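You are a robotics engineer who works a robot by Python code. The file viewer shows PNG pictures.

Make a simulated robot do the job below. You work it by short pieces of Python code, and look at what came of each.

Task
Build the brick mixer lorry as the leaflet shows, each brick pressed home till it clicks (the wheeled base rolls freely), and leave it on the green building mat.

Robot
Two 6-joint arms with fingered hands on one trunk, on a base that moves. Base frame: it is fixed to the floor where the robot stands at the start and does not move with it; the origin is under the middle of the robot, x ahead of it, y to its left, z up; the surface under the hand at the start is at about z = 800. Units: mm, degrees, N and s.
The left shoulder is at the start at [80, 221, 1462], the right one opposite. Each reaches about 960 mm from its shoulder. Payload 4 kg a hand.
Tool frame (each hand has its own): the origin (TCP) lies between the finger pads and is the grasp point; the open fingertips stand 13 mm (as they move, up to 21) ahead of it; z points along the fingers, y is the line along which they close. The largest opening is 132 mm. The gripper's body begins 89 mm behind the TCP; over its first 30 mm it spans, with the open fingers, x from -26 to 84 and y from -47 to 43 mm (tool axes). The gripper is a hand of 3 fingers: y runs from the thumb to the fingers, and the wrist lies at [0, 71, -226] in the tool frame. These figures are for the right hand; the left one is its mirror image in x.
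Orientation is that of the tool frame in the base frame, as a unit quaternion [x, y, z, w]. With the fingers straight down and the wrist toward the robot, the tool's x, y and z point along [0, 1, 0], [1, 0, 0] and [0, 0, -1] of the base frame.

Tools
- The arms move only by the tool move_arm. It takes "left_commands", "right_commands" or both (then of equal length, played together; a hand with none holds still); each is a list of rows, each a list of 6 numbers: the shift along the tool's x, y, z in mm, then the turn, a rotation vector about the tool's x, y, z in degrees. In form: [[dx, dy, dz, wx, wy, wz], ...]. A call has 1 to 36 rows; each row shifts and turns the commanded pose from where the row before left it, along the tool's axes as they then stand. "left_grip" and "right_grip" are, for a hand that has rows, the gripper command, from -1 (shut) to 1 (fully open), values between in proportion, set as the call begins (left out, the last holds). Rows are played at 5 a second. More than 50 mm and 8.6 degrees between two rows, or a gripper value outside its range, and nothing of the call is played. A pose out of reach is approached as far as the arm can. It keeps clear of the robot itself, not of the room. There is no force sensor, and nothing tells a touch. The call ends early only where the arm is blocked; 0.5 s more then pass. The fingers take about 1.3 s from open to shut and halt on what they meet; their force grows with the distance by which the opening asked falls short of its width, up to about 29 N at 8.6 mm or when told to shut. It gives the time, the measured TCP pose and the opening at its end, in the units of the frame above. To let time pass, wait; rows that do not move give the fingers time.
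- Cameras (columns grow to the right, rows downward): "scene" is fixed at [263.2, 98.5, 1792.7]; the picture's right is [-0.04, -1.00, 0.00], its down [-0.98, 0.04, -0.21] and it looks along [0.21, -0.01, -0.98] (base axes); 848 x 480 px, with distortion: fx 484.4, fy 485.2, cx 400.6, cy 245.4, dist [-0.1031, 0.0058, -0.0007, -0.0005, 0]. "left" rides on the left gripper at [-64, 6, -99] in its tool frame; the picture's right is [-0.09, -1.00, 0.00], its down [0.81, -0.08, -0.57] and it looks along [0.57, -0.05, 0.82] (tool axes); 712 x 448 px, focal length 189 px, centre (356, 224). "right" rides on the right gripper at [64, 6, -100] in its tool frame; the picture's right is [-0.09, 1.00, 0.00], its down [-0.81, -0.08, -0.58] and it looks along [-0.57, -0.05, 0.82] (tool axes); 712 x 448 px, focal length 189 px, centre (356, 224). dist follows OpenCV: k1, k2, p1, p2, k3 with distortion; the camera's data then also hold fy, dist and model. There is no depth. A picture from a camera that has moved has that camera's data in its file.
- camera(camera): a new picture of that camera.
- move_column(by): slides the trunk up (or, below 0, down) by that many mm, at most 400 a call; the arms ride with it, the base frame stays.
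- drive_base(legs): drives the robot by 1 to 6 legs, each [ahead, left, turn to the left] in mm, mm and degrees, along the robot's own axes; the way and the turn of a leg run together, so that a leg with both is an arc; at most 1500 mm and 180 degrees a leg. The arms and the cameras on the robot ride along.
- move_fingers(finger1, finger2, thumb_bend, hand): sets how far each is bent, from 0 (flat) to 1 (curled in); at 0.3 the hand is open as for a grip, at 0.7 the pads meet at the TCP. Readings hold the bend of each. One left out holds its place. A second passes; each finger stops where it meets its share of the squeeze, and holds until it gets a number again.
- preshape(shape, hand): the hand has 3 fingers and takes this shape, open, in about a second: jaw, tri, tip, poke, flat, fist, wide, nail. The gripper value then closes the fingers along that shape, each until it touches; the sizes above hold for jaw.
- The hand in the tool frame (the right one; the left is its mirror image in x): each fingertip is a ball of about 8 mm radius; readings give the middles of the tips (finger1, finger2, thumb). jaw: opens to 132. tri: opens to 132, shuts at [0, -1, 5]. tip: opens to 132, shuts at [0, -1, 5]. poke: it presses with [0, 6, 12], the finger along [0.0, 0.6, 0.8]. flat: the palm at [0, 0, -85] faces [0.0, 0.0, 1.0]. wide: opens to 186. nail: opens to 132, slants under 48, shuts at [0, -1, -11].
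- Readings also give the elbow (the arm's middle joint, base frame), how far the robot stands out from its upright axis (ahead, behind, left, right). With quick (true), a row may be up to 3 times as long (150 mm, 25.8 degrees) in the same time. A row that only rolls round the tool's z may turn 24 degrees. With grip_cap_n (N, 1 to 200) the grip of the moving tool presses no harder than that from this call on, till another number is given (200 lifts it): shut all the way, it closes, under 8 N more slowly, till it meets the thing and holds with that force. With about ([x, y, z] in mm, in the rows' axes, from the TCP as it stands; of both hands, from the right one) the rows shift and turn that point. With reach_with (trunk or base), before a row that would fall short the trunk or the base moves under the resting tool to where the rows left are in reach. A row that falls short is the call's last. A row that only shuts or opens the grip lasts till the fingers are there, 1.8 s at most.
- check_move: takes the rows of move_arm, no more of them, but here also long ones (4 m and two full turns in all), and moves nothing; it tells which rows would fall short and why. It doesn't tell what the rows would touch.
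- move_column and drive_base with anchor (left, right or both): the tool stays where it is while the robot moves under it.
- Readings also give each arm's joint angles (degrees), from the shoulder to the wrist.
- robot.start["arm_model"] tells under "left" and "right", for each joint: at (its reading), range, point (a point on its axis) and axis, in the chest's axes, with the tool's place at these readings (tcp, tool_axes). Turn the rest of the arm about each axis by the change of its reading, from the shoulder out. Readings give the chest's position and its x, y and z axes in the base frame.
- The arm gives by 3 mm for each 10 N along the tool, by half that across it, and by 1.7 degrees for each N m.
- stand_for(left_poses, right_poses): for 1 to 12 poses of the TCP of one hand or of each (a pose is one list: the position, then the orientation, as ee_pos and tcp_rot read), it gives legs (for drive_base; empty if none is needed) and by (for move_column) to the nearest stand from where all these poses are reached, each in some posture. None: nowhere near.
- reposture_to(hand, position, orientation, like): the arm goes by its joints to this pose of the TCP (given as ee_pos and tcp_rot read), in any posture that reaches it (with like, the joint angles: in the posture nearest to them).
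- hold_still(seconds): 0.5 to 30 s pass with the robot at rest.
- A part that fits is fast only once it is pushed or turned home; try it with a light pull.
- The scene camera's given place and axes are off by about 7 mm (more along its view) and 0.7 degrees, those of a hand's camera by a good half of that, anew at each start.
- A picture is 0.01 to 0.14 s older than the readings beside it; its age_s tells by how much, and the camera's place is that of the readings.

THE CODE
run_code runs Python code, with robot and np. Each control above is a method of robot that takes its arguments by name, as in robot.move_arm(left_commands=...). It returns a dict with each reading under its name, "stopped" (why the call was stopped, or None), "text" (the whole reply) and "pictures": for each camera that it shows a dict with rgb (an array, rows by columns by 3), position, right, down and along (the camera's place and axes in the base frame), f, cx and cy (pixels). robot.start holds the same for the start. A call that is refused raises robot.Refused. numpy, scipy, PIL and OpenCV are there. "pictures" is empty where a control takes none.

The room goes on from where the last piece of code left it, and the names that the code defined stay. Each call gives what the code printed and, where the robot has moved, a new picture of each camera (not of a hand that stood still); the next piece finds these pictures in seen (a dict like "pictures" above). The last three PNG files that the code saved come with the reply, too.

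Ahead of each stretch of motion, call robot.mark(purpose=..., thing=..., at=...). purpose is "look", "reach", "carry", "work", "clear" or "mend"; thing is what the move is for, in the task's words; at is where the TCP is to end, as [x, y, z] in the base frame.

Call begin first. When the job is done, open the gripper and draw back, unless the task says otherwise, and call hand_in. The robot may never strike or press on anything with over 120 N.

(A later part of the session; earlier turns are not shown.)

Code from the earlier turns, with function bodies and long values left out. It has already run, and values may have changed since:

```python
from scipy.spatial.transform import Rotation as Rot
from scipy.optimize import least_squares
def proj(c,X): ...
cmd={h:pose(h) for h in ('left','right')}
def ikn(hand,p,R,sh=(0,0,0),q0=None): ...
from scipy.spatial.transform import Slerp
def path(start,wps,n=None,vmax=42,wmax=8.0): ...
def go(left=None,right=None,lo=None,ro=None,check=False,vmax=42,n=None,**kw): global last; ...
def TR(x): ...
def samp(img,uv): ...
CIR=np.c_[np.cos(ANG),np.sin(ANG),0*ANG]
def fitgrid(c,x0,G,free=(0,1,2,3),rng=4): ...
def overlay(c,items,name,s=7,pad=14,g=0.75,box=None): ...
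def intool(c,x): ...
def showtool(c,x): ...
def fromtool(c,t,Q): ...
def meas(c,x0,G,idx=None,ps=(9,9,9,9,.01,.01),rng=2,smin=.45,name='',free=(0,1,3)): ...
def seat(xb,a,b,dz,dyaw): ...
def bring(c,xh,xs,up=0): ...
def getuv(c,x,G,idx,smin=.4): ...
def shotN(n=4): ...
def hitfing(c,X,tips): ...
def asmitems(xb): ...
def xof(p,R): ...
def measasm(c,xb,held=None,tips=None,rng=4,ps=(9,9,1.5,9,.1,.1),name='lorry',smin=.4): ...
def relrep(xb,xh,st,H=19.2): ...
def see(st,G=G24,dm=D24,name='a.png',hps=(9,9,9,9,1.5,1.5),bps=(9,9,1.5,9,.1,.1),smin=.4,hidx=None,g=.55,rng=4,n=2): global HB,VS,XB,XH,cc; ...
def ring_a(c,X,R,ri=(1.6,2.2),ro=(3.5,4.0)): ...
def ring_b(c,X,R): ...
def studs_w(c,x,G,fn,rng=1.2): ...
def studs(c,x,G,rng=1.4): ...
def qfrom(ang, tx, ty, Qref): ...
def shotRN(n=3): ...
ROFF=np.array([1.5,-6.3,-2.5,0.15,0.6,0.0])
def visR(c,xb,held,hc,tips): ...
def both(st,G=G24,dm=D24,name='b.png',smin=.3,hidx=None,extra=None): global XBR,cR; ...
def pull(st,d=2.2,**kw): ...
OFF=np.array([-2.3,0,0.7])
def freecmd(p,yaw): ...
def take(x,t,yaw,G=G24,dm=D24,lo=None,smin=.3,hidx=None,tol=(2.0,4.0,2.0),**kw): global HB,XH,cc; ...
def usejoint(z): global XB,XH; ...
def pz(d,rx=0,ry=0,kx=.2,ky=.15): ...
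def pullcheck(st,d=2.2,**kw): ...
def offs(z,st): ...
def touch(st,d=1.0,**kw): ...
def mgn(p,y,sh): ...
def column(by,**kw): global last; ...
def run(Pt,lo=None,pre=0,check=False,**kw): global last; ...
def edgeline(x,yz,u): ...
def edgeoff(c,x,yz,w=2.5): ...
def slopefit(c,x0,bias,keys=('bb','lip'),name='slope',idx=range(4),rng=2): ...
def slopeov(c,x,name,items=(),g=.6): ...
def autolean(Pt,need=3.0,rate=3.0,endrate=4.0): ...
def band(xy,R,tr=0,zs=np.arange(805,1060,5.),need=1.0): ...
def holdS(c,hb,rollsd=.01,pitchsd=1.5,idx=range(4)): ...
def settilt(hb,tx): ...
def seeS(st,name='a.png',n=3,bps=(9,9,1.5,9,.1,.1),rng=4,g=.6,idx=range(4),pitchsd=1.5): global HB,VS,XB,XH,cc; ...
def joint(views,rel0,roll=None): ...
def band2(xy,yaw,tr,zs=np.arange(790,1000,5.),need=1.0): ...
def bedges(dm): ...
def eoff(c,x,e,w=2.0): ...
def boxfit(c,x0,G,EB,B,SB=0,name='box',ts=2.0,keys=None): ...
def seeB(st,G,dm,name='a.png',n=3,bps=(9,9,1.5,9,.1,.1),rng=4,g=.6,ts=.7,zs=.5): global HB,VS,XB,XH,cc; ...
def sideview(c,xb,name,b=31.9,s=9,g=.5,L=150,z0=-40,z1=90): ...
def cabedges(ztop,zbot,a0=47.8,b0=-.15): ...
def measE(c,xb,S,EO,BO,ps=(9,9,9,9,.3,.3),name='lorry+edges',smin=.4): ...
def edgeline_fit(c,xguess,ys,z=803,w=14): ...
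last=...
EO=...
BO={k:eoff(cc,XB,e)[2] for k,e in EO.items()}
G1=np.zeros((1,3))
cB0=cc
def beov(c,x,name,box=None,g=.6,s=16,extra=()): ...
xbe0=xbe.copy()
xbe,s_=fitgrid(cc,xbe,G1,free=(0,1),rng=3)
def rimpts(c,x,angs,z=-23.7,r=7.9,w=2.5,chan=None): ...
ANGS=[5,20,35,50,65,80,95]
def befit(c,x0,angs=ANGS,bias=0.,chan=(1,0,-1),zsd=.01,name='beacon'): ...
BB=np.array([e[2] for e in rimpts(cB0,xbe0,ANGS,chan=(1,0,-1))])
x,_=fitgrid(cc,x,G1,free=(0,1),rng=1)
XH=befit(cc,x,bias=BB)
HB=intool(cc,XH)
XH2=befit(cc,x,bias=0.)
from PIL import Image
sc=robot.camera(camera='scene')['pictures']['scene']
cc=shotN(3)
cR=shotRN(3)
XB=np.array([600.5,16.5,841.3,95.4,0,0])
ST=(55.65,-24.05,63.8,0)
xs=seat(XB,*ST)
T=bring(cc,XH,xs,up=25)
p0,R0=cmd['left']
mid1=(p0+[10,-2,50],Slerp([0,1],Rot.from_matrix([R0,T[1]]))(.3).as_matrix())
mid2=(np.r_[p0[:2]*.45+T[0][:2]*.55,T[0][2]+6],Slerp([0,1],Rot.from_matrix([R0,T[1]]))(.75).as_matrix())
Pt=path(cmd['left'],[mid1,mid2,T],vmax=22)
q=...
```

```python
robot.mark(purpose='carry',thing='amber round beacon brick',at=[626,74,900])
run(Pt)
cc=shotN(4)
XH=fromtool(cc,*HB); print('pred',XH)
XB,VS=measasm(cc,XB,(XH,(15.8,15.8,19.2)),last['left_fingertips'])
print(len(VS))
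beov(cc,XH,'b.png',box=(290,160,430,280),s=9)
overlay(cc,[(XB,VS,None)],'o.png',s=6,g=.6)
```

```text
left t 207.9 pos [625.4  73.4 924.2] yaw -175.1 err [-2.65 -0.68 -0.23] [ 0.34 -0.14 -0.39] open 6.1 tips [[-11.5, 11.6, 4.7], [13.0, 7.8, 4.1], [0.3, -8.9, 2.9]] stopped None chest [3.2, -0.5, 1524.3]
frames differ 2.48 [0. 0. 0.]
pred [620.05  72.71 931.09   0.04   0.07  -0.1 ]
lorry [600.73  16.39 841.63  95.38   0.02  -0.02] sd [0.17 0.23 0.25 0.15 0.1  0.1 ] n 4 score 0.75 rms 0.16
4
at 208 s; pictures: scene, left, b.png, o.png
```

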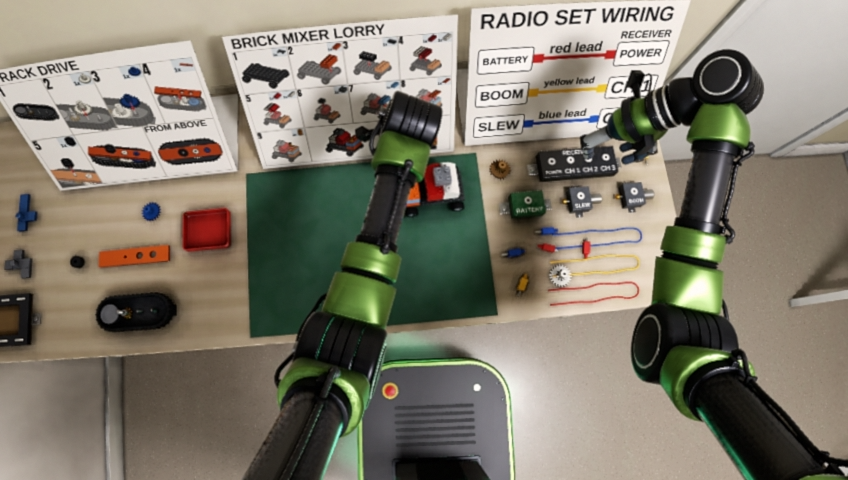

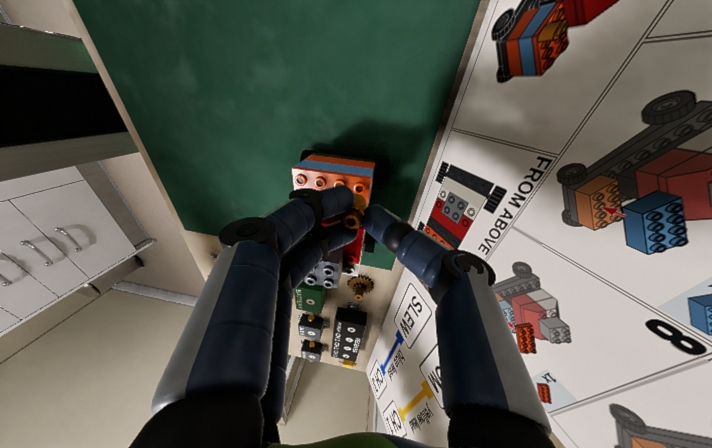

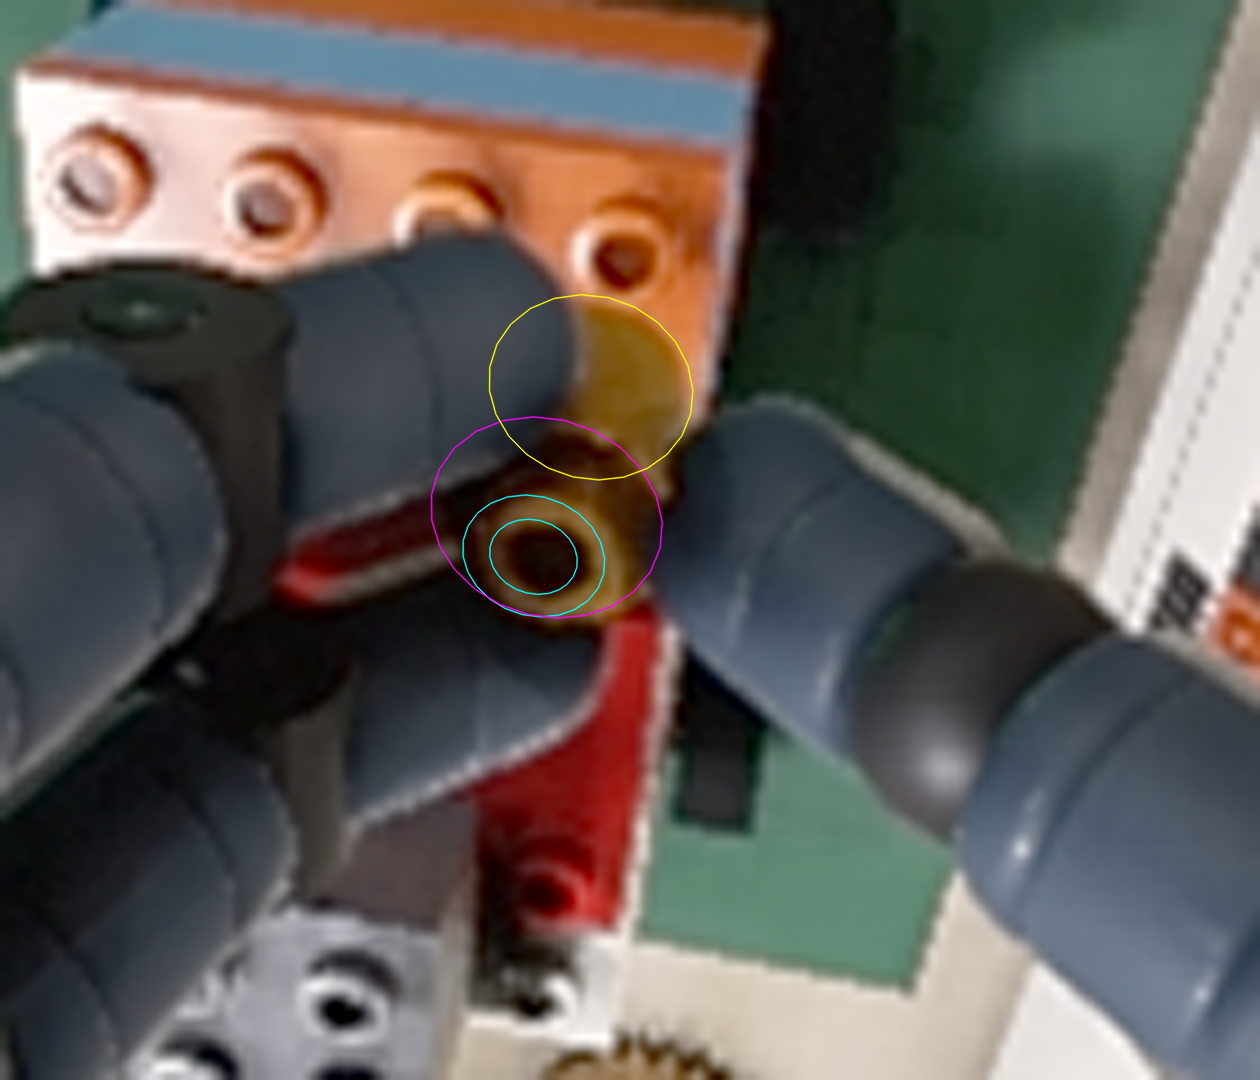

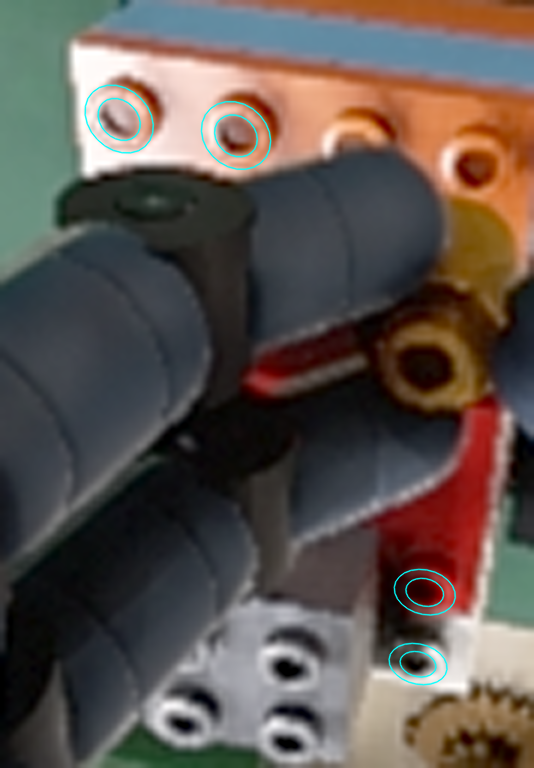

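```python
cc=shotN(8)
XH=fromtool(cc,*HB)
for bias in (0,-.3,BB):
    x=befit(cc,XH,bias=bias,chan=(-1,0,-.5)); showtool(cc,x)
E_=rimpts(cc,x,ANGS,chan=(-1,0,-.5)); print([(round(e[2],2),round(e[3])) for e in E_])
XHn=x
beov(cc,x,'b.png',box=(335,180,385,235),s=20)
cR=shotRN(6)
xr=x+ROFF*[1,1,1,0,0,0]
u=proj(cR,xr[None,:3])[0].astype(int); print(u)
beov(cR,xr,'r.png',box=(u[0]-30,u[1]-30,u[0]+70,u[1]+45),s=12)
```

```text
frames differ 8.06 [0. 0. 0.]
beacon [621.25  72.78 931.09   0.04  -1.11   4.15] sd [0.06 0.07 0.01 0.54 0.46] res [-0.08  0.12  0.13  0.07 -0.32 -0.51  1.06] S [1.13]
  in tool [-0.75  5.9  -5.28] axis angle 175.19 normal tilt x,y -1.42 4.44
beacon [621.25  72.78 931.09   0.04  -0.58   3.81] sd [0.06 0.07 0.01 0.52 0.46] res [-0.05  0.12  0.1   0.05 -0.28 -0.49  1.15] S [1.13]
  in tool [-0.75  5.9  -5.28] axis angle 175.21 normal tilt x,y -0.92 4.82
beacon [621.25  72.78 931.09   0.04   0.67   3.99] sd [0.06 0.07 0.01 0.57 0.5 ] res [-0.16  0.19  0.17  0.08 -0.31 -0.74  0.85] S [1.12]
  in tool [-0.75  5.91 -5.28] axis angle 175.25 normal tilt x,y 0.34 4.74
[(np.float64(-0.43), 75), (np.float64(-0.43), 85), (np.float64(-0.61), 79), (np.float64(-0.75), 76), (np.float64(-1.18), 86), (np.float64(-1.38), 84), (np.float64(0.26), 54)]
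[ 44 155]
at 208 s; pictures: b.png, r.png
```

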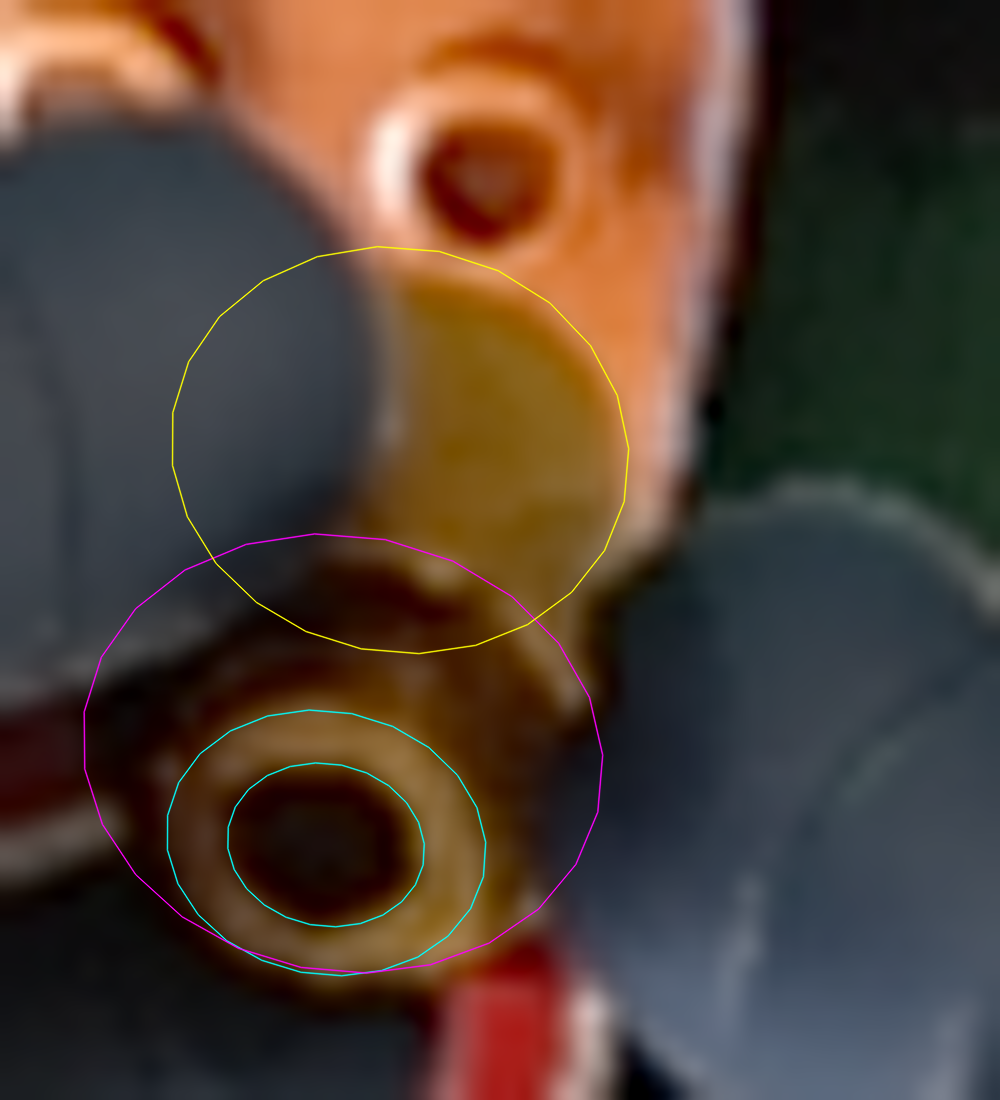

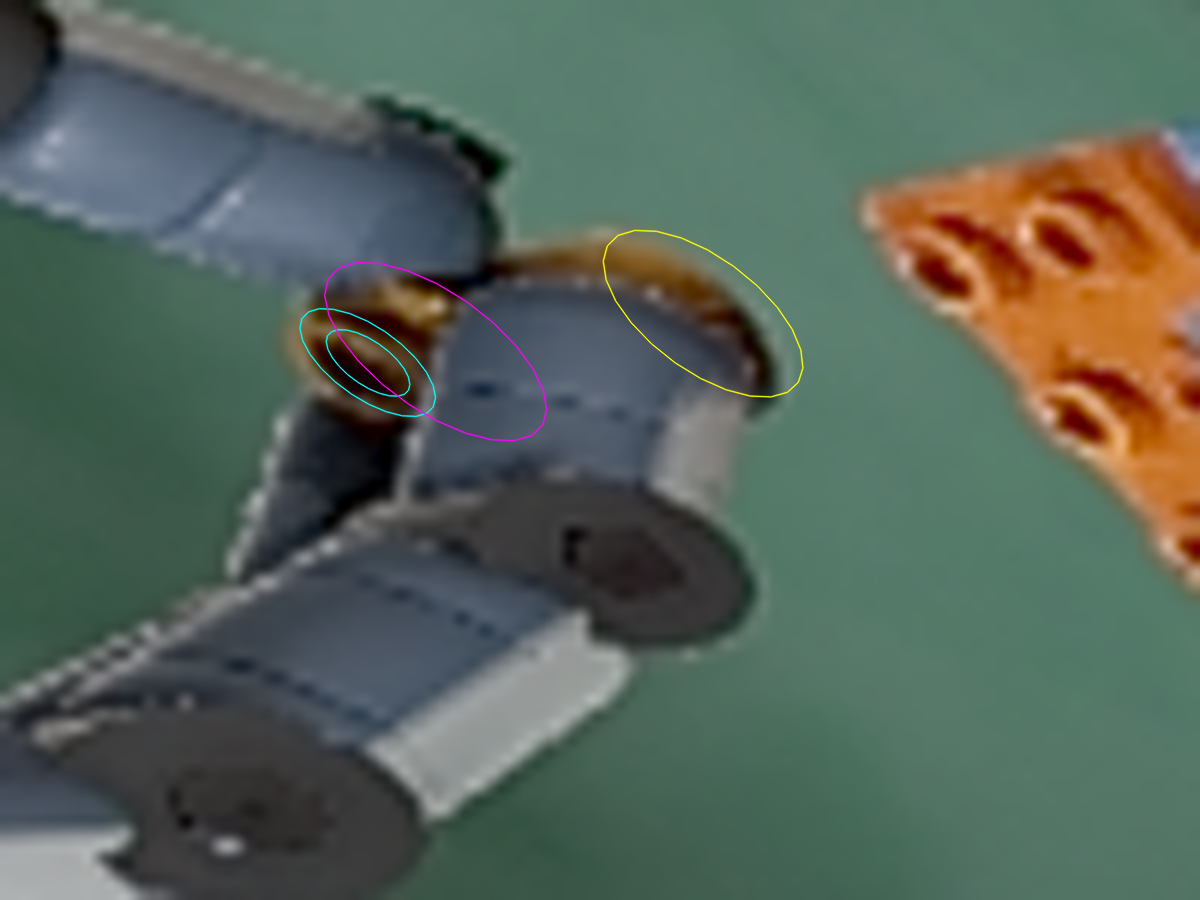

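```python
p,R=TR(XB)
PL=np.array([[47.65+da,-0.05+db,44.6] for da in (8,-8) for db in (24,8,-8,-24)])
GR=np.array([[-16+da,db,76.8] for da in (8,-8) for db in (8,-8)])
uv,S=studs(cc,XB,np.vstack([PL,GR])); print(np.c_[np.vstack([PL,GR]),uv-proj(cc,p+np.vstack([PL,GR])@R.T),S])
xb0=np.r_[XB[:4],0,0]+ROFF
SR,d=visR(cR,xb0,(XHn+ROFF*[1,1,1,0,0,0],(15.8,15.8,19.2)),cc,last['left_fingertips'])
XBR=meas(cR,xb0,SR,ps=(9,9,9,9,1,1),rng=3,name='R lorry',smin=.45); print(XBR-XB,len(SR))
overlay(cR,[(XBR,SR,None)],'o.png',s=8,g=.6)
```

```text
[[ 55.65  23.95  44.6   -0.18  -0.07   0.51]
 [ 55.65   7.95  44.6    0.11   0.16   0.79]
 [ 55.65  -8.05  44.6    0.03  -0.08   0.5 ]
 [ 55.65 -24.05  44.6   -0.19  -0.13   0.93]
 [ 39.65  23.95  44.6   -0.05  -1.42   0.16]
 [ 39.65   7.95  44.6   -0.6    0.2    0.18]
 [ 39.65  -8.05  44.6    0.11  -0.29   0.05]
 [ 39.65 -24.05  44.6   -0.76   1.38   0.07]
 [ -8.     8.    76.8    0.25  -0.19   0.28]
 [ -8.    -8.    76.8    0.08  -0.23   0.98]
 [-24.     8.    76.8    0.01  -0.14   1.03]
 [-24.    -8.    76.8   -0.02  -0.21   1.01]]
R lorry [601.25  10.69 839.2   95.46   0.49  -0.18] sd [0.1  0.33 0.27 0.06 0.09 0.08] n 18 score 0.77 rms 0.11
[ 0.52 -5.7  -2.43  0.08  0.47 -0.16] 20
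at 208 s; pictures: o.png
```

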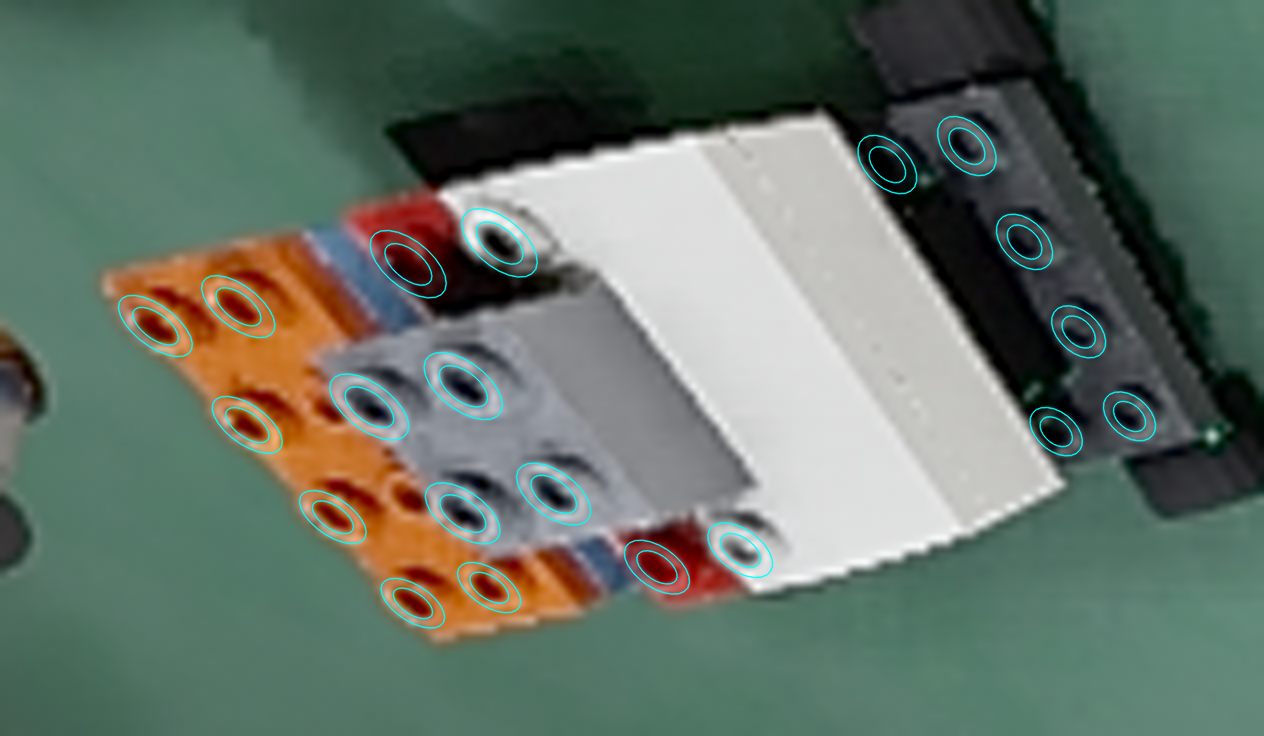

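```python
def comp(xb,rel):
    p,R=TR(xb); pr,Rr_=TR(rel); return xof(p+R@pr,R@Rr_)
def relof(xb,xh):
    pb,Rb=TR(xb); ph,Rh=TR(xh); return xof(Rb.T@(ph-pb),Rb.T@Rh)
def bjoint(cL,xbL,SL,cR,xbR,SR,rel0,aL=(5,20,35,50,65,80),aR=(20,35,50,65,80,95),chL=(-1,0,-.5),chR=(1,-1,0),hs=.5,useRring=True,w=2.5,tool=None):
    GL,uL=getuv(cL,xbL,SL,range(len(SL)),.45); GRr,uR=getuv(cR,xbR,SR,range(len(SR)),.45)
    z=np.r_[rel0[:3],rel0[4:],xbL,xbR,22.7,7.9]
    for it in range(3):
        rel=np.r_[z[:3],rel0[3],z[3:5]]; V=[]
        for c,xb,an,ch in ((cL,z[5:11],aL,chL),(cR,z[11:17],aR,chR)):
            xh=comp(xb,rel); uv,s=studs(c,xh,G1); V.append((uv,s,rimpts(c,xh,an,z=-z[17],r=z[18],chan=ch,w=w) if len(an) else []))
        def res(z):
            rel=np.r_[z[:3],rel0[3],z[3:5]]; pr,Rr_=TR(rel); out=[];rim=[]
            for k,(c,xb,G,u,(uv,s,E_)) in enumerate(zip((cL,cR),(z[5:11],z[11:17]),(GL,GRr),(uL,uR),V)):
                p,R=TR(xb); out.append((proj(c,p+G@R.T)-u).ravel()/.15)
                rim.append((proj(c,(p+R@pr)[None])-uv).ravel()/(.15 if k==0 else (.25 if useRring else 50)))
                for e in E_:
                    q=proj(c,(p+R@(pr+Rr_@np.array([z[18]*np.cos(e[4]),z[18]*np.sin(e[4]),-z[17]])))[None])[0]; rim.append([((e[0]-q)@e[1])/.3])
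            out+=[z[9:11]/.3,[(z[7]-841.4)/1.0,(z[17]-22.7)/hs,(z[18]-7.9)/.15],(z[3:5]-rel0[4:])/10]
            res.rim=rim
            return np.concatenate(out+rim)
        r=least_squares(res,z,loss='soft_l1',f_scale=1.5); z=r.x
    res(z); sd=np.sqrt(np.diag(np.linalg.pinv(r.jac.T@r.jac)))
    rel=np.r_[z[:3],rel0[3],z[3:5]]
    print('rel',rel,'sd',sd[:5],'h,r',z[17:],'ring scores',V[0][1],V[1][1]); print(' lorry L',z[5:11],'R',z[11:17]); print(' res',np.concatenate(res.rim))
    return rel,z[5:11],z[11:17],z[17:]
SL=np.vstack([PL[:4],GR[1:],VS[2:]]); print(VS)
SL=np.unique(np.vstack([PL[[0,1,3]],GR[1:],VS]).round(2),axis=0); print(SL)
rel0=relof(XB,XHn); print(rel0)
rel,XB2,XBR2,hr=bjoint(cc,XB,SL,cR,XBR,SR,rel0)
XH2=comp(XB2,rel); relrep(XB2,XH2,(ST[0],ST[1],ST[2],rel[3])); showtool(cc,XH2)
beov(cc,XH2,'b.png',box=(335,180,385,235),s=20)
beov(cR,comp(XBR2,rel),'r.png',box=(u[0]-30,u[1]-30,u[0]+70,u[1]+45),s=12)
```

```text
[[ -8.   -24.    57.6 ]
 [-24.   -24.    57.6 ]
 [ 55.65   7.95  44.6 ]
 [ 55.65  23.95  44.6 ]]
[[-24.   -24.    57.6 ]
 [-24.    -8.    76.8 ]
 [-24.     8.    76.8 ]
 [ -8.   -24.    57.6 ]
 [ -8.    -8.    76.8 ]
 [ 55.65 -24.05  44.6 ]
 [ 55.65   7.95  44.6 ]
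 [ 55.65  23.95  44.6 ]]
[ 54.25 -25.68  89.46 -95.34   0.65   3.97]
rel [ 54.63 -25.94  90.34 -95.34  -0.95   3.61] sd [0.24 0.16 0.2  0.67 0.59] h,r [22.84  7.9 ] ring scores [1.13] [0.71]
 lorry L [600.71  16.17 841.38  95.47  -0.01   0.09] R [601.26  10.68 839.2   95.46   0.49  -0.18]
 res [-0.03 -0.04 -1.43 -0.22  0.45  0.69  0.11 -0.52  0.03 -0.27 -0.09 -0.08  0.04  0.2   0.22  0.68]
  from seat (lorry axes): top [-1.02 -1.89 26.54] bottom [-1.27 -0.36 26.59] rot [ 3.69  0.61 -0.  ]
  in tool [-1.14  5.92 -5.83] axis angle 175.29 normal tilt x,y -1.40 4.99
at 208 s; pictures: b.png, r.png
```

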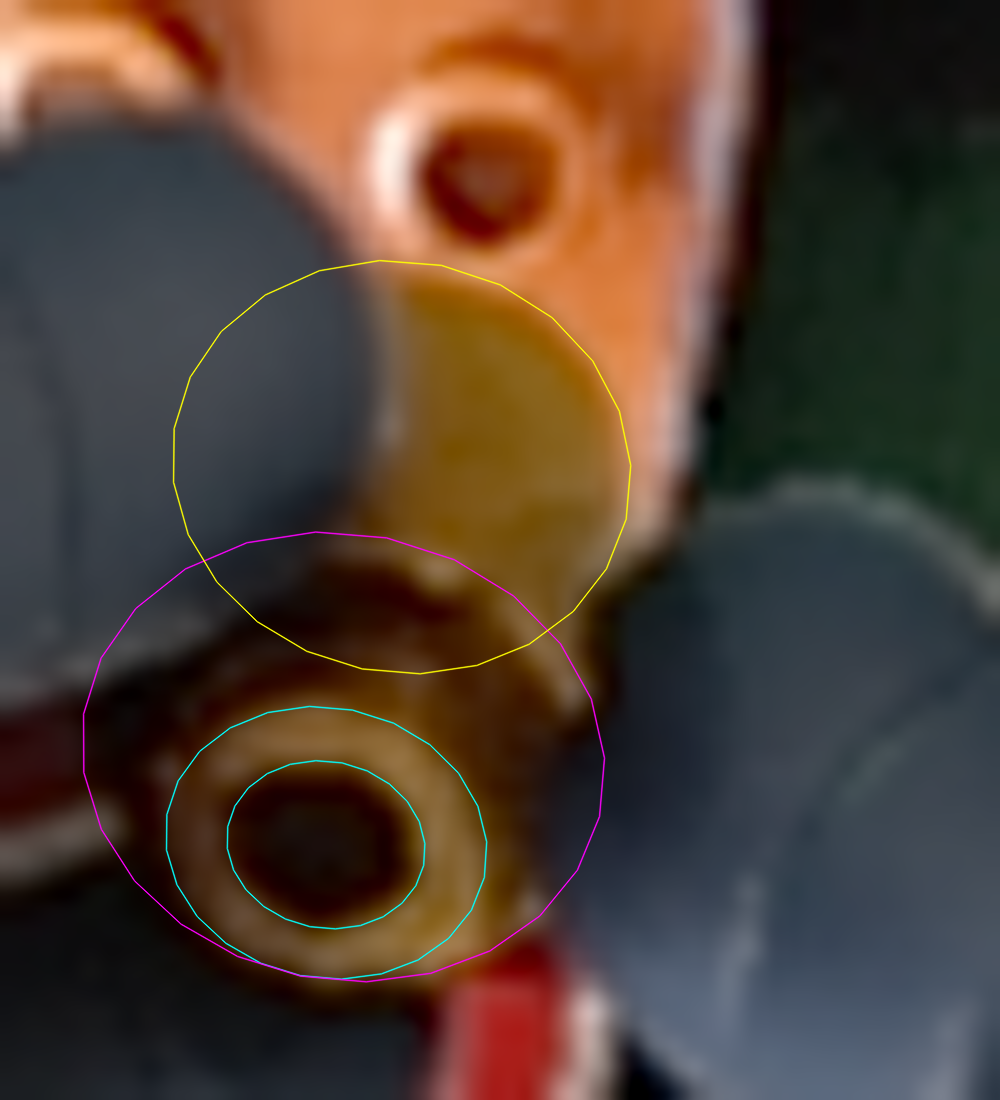

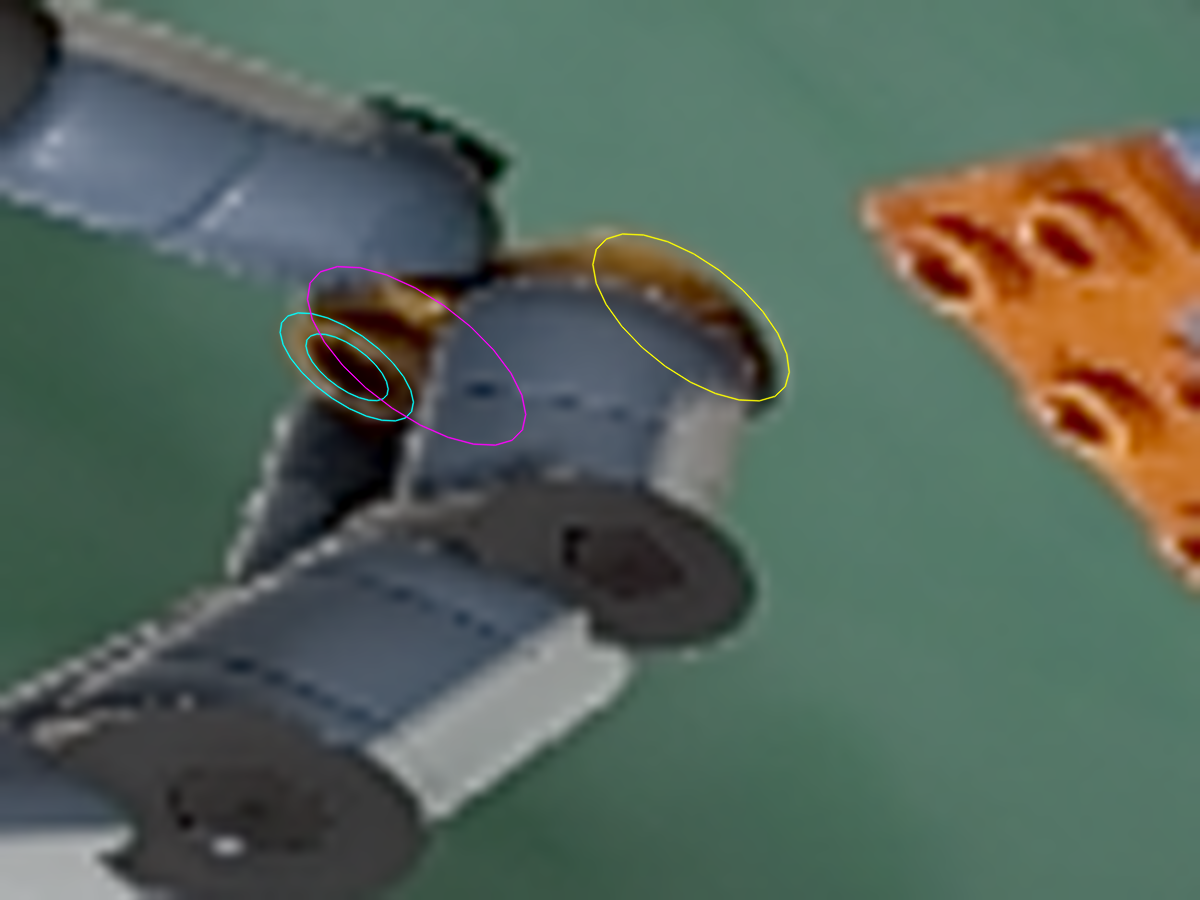

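```python
XB=XB2.copy(); XBR=XBR2.copy(); XH=XH2.copy(); HB=intool(cc,XH)
xs=seat(XB,*ST); xs[3]=XH[3]
T=bring(cc,XH,xs,up=7); print(T[0]-cmd['left'][0])
go([T],n=5)
def look9(**kw):
    global cc,cR,XH,XB,XBR,rel,hr
    cc=shotN(8); cR=shotRN(6); xh=fromtool(cc,*HB); rel0=relof(XB,xh); print('pred',rel0)
    rel,XB,XBR,hr=bjoint(cc,XB,SL,cR,XBR,SR,rel0,**kw)
    XH=comp(XB,rel); relrep(XB,XH,(ST[0],ST[1],ST[2],rel[3])); showtool(cc,XH)
    beov(cc,XH,'b.png',box=(290,160,430,290),s=8,extra=[(TR(XB)[0]+(s_+4.7*CIR)@TR(XB)[1].T,(0,255,0)) for s_ in np.vstack([SL,PL])])
    xr=comp(XBR,rel); u=proj(cR,xr[None,:3])[0].astype(int)
    beov(cR,xr,'r.png',box=(u[0]-30,u[1]-30,u[0]+70,u[1]+45),s=12)
cc=shotN(8); xh=fromtool(cc,*HB)
beov(cc,xh,'b.png',box=(290,160,430,290),s=8,extra=[(TR(XB)[0]+(s_+4.7*CIR)@TR(XB)[1].T,(0,255,0)) for s_ in np.vstack([SL,PL])])
cR=shotRN(6); xr=comp(XBR,relof(XB,xh)); u=proj(cR,xr[None,:3])[0].astype(int)
beov(cR,xr,'r.png',box=(u[0]-30,u[1]-30,u[0]+70,u[1]+45),s=12)
```

```text
[ -1.54   0.81 -19.14]
left t 209.4 pos [625.   73.6 904.3] yaw -175.0 err [-1.51 -1.29 -0.99] [ 0.28  0.09 -0.3 ] open 6.1 tips [[-11.5, 11.6, 4.7], [13.0, 7.8, 4.1], [0.3, -8.9, 2.9]] stopped None chest [3.2, -0.4, 1524.2]
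frames differ 6.7 [0. 0. 0.]
at 209 s; pictures: scene, left, b.png, r.png
```

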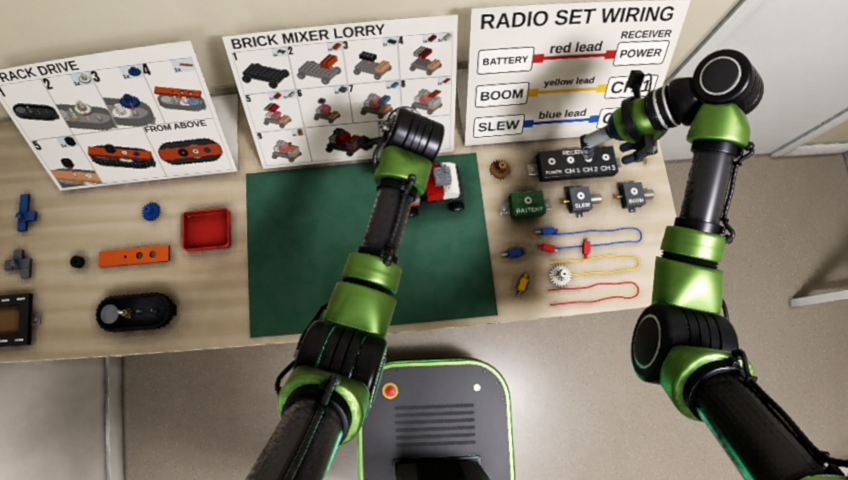

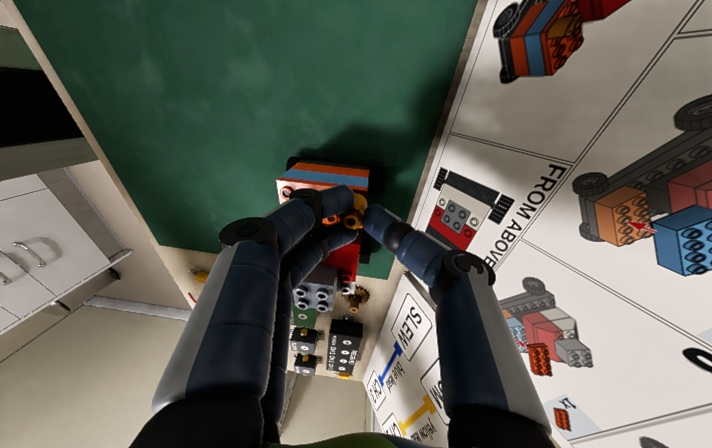

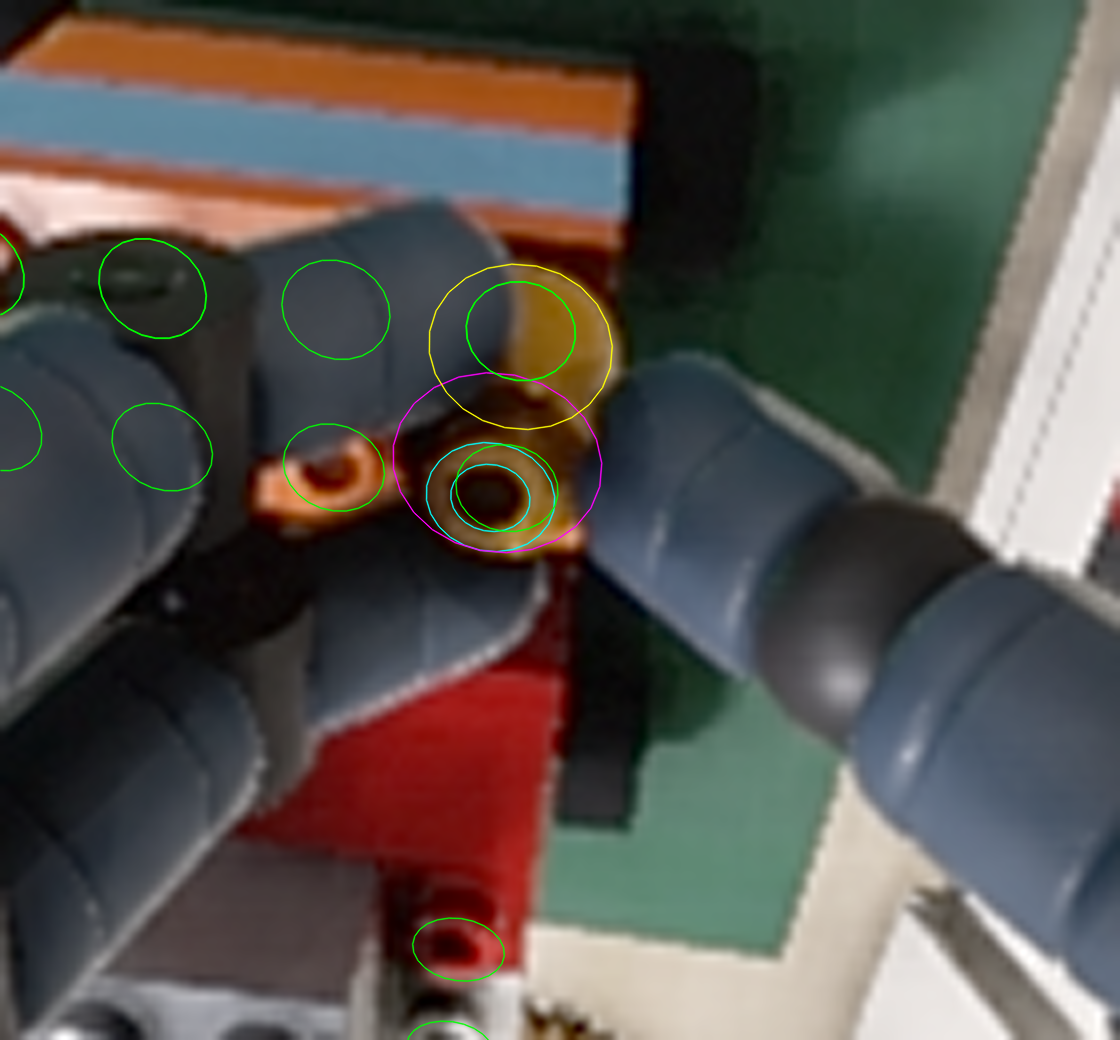

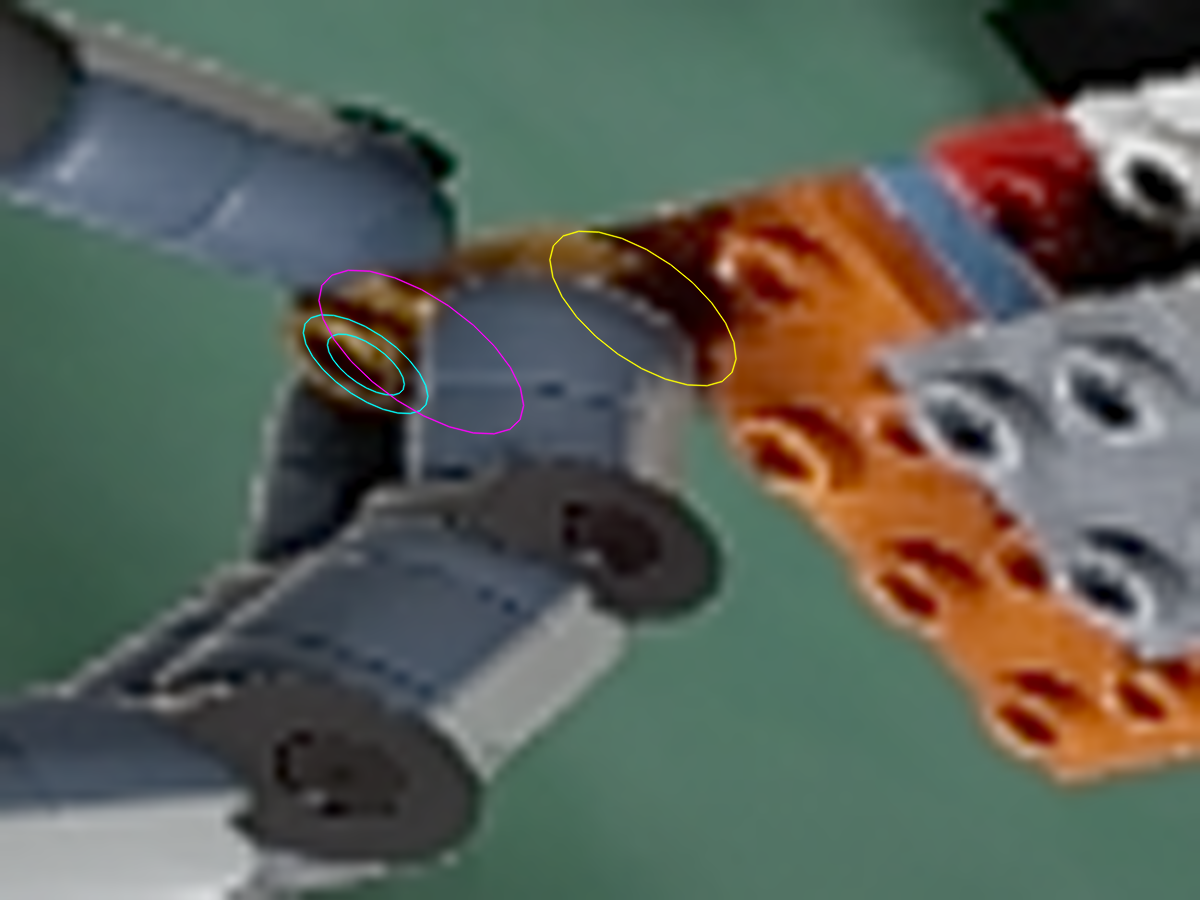

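```python
SL=np.unique(np.vstack([PL[[0]],GR,[[-8,-24,57.6],[-24,-24,57.6]]]).round(2),axis=0)
uv,S=studs(cc,XB,SL); print(np.c_[SL,uv-proj(cc,TR(XB)[0]+SL@TR(XB)[1].T),S])
xe=measE(cc,XB,SL,EO,BO)
xh=fromtool(cc,*HB); relrep(xe,xh,(*ST[:3],relof(xe,xh)[3]))
x=befit(cc,xh,angs=[5,20,35,50,65,80],bias=0,chan=(1,1,0)); showtool(cc,x); relrep(xe,x,(*ST[:3],relof(xe,x)[3]))
SR2=np.array([s for s in SR if not (s[0]>50 and s[1]<-20)])
rel,XB2,XBR2,hr=bjoint(cc,xe,SL,cR,XBR,SR2,relof(xe,xh),aL=(5,20,35,50,65,80),aR=(),chL=(1,1,0))
XH2=comp(XB2,rel); relrep(XB2,XH2,(*ST[:3],rel[3])); showtool(cc,XH2)
beov(cc,XH2,'b.png',box=(335,180,385,235),s=20,g=.5)
xr=comp(XBR2,rel); beov(cR,xr,'r.png',box=(u[0]-15,u[1]-20,u[0]+45,u[1]+20),s=20,g=.5)
```

```text
[[-24.   -24.    57.6   -0.82  -0.28   0.88]
 [-24.    -8.    76.8   -0.51  -0.59   0.99]
 [-24.     8.    76.8   -0.29  -0.43   1.04]
 [ -8.   -24.    57.6   -0.55  -0.16   0.76]
 [ -8.    -8.    76.8   -0.48  -0.37   1.03]
 [ -8.     8.    76.8   -0.81  -0.44   1.04]
 [ 55.65  23.95  44.6   -1.12   0.52   0.46]]
lorry+edges [600.18  15.62 840.62  95.32  -0.04  -0.21] sd [0.19 0.13 0.1  0.16 0.19 0.14] edge res [ 0.08  0.11  0.07  0.19 -0.12  0.08]
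  from seat (lorry axes): top [-0.42 -0.71  5.61] bottom [-0.53 -0.58  5.61] rot [0.31 0.26 0.  ]
beacon [619.6   72.64 910.25   0.08  -0.26  -1.07] sd [0.06 0.07 0.01 0.39 0.4 ] res [ 0.08 -0.07 -0.02 -0.02  0.    0.04] S [1.12]
  in tool [-1.13  6.   -5.82] axis angle 175.31 normal tilt x,y -1.68 6.30
  from seat (lorry axes): top [-0.42 -0.63  5.61] bottom [-0.65 -1.04  5.61] rot [-1.    0.56 -0.  ]
rel [ 55.14 -25.33  69.84 -95.25   0.68  -0.94] sd [0.25 0.2  0.22 1.06 0.61] h,r [22.7   7.91] ring scores [1.12] [0.77]
 lorry L [599.98  15.73 840.76  95.84   0.01  -0.16] R [601.41  10.55 839.2   95.47   0.46  -0.19]
 res [-0.3  -0.04  0.24 -0.24 -0.03 -0.03  0.01  0.1  -0.14 -1.03]
  from seat (lorry axes): top [-0.51 -1.28  6.04] bottom [-0.27 -1.69  6.04] rot [-1.   -0.59 -0.  ]
  in tool [-1.47  6.04 -6.31] axis angle 175.82 normal tilt x,y -0.58 6.24
at 209 s; pictures: b.png, r.png
```

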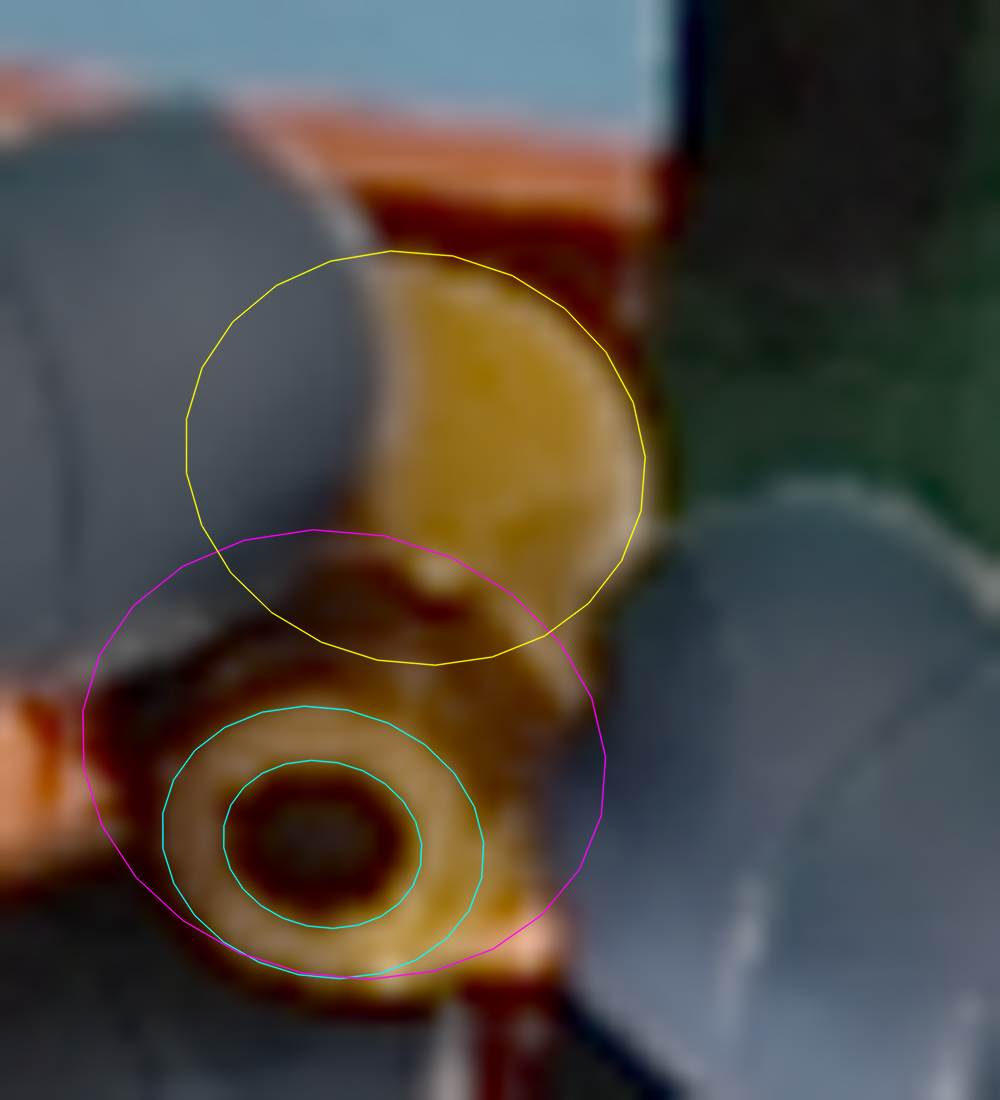

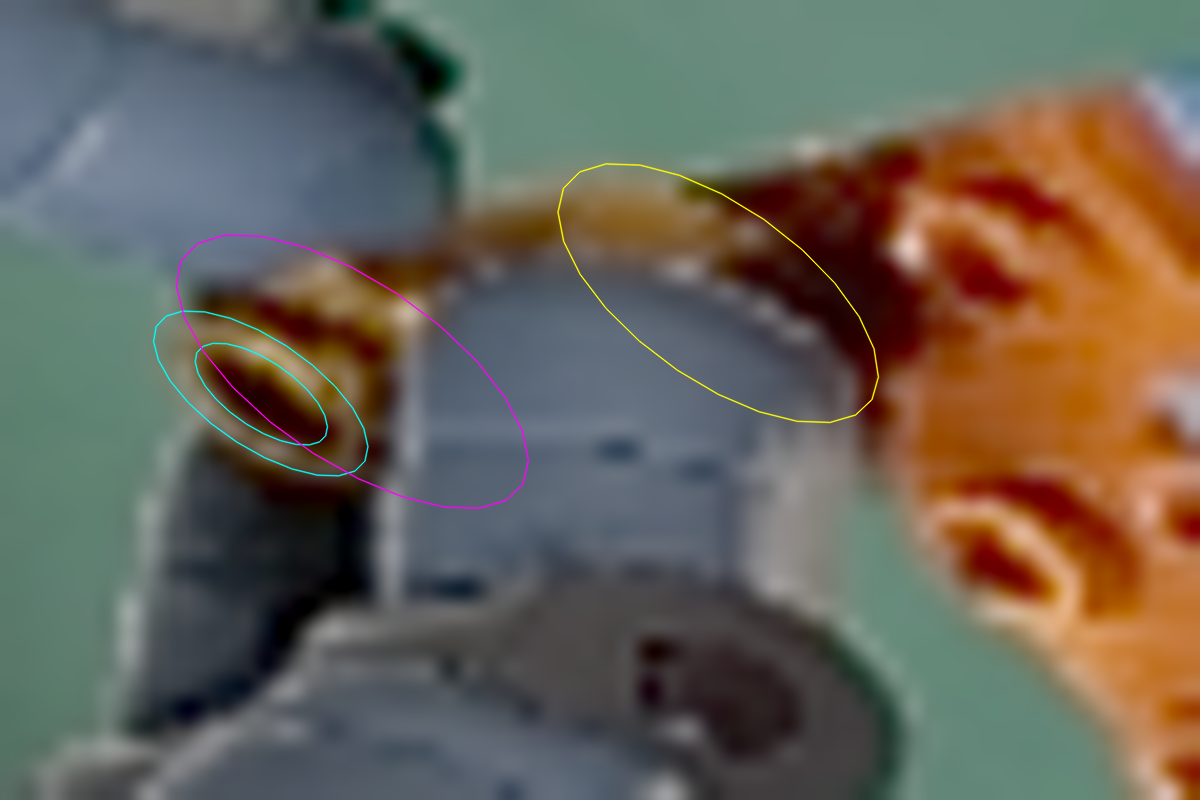

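```python
XB=xe.copy(); XBR=XBR2.copy()
XH=comp(XB,np.r_[ST[0]-.35,ST[1]-.65,ST[2]+5.9,rel[3],0,0]); HB=intool(cc,XH); showtool(cc,XH)
xs=seat(XB,*ST); xs[3]=XH[3]
SE=bring(cc,XH,xs); print(SE[0]-cmd['left'][0])
robot.mark(purpose='work',thing='amber round beacon brick',at=[float(v) for v in SE[0]+OFF])
run([pz(5.4),pz(4.4),pz(3.4),pz(2.7)])
def look9(chL=(1,1,0),aL=(5,20,35,50,65,80)):
    global cc,cR,XH,XB,XBR,rel,hr
    cc=shotN(8); cR=shotRN(6); xh=fromtool(cc,*HB)
    xe=measE(cc,XB,SL,EO,BO); rel0=relof(xe,xh); print('as held before:'); relrep(xe,xh,(*ST[:3],rel0[3]))
    x=befit(cc,xh,angs=list(aL),bias=0,chan=chL); showtool(cc,x); relrep(xe,x,(*ST[:3],rel0[3]))
    XBR=meas(cR,XBR,SR2,ps=(9,9,9,9,1,1),rng=2,name='R lorry',smin=.45)
    rl=relof(xe,x); uL,sL=studs(cc,x,G1); uR,sR=studs(cR,comp(XBR,rl),G1)
    f=lambda v:np.r_[(proj(cc,comp(xe,np.r_[v,rl[3:]])[None,:3])-uL).ravel()/.15,(proj(cR,comp(XBR,np.r_[v,rl[3:]])[None,:3])-uR).ravel()/.25]
    r=least_squares(f,rl[:3]); print('stereo top from seat',r.x-ST[:3],'res',r.fun,sL,sR)
    XB=xe; rel=np.r_[r.x,rl[3:]]; XH=comp(XB,rel); showtool(cc,XH)
    beov(cc,XH,'b.png',box=(335,180,385,235),s=16,g=.5)
    xr=comp(XBR,rel); u=proj(cR,xr[None,:3])[0].astype(int); beov(cR,xr,'r.png',box=(u[0]-15,u[1]-20,u[0]+45,u[1]+20),s=16,g=.5)
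look9()
```

```text
in tool [-1.21  6.01 -6.11] axis angle 175.29 normal tilt x,y -1.13 5.30
[-0.65  0.52 -6.12]
left t 210.5 pos [623.9  74.5 902.4] yaw -175.0 err [-1.95 -0.92  0.53] [ 0.49  0.06 -0.3 ] open 6.6 tips [[-11.5, 11.6, 4.7], [13.0, 7.8, 4.1], [0.3, -8.9, 2.9]] stopped None chest [3.0, -0.5, 1524.3]
frames differ 10.09 [ 0.  -0.1  0. ]
lorry+edges [600.05  16.78 841.41  95.02   0.19  -0.09] sd [0.2  0.12 0.1  0.15 0.19 0.16] edge res [-0.02  0.02 -0.1   0.05 -0.15 -0.25]
as held before:
  from seat (lorry axes): top [0.4  1.28 4.07] bottom [0.42 1.13 4.07] rot [-0.36 -0.06  0.  ]
beacon [618.25  74.49 909.29   0.1   -0.7   -0.76] sd [0.06 0.07 0.01 0.4  0.41] res [ 0.13 -0.13 -0.09  0.05  0.1  -0.04] S [1.09]
  in tool [-1.16  5.83 -6.13] axis angle 175.31 normal tilt x,y -2.04 5.82
  from seat (lorry axes): top [0.35 1.11 4.07] bottom [-0.    0.74  4.08] rot [-0.89  0.85 -0.  ]
R lorry [601.19  10.75 839.16  95.49   0.54  -0.09] sd [0.11 0.32 0.27 0.07 0.09 0.09] n 18 score 0.74 rms 0.14
stereo top from seat [0.61 1.01 4.48] res [0.85 0.12 0.44 2.48] [1.09] [0.97]
  in tool [-1.43  5.77 -6.53] axis angle 175.31 normal tilt x,y -2.04 5.82
at 211 s; pictures: scene, b.png, r.png
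```

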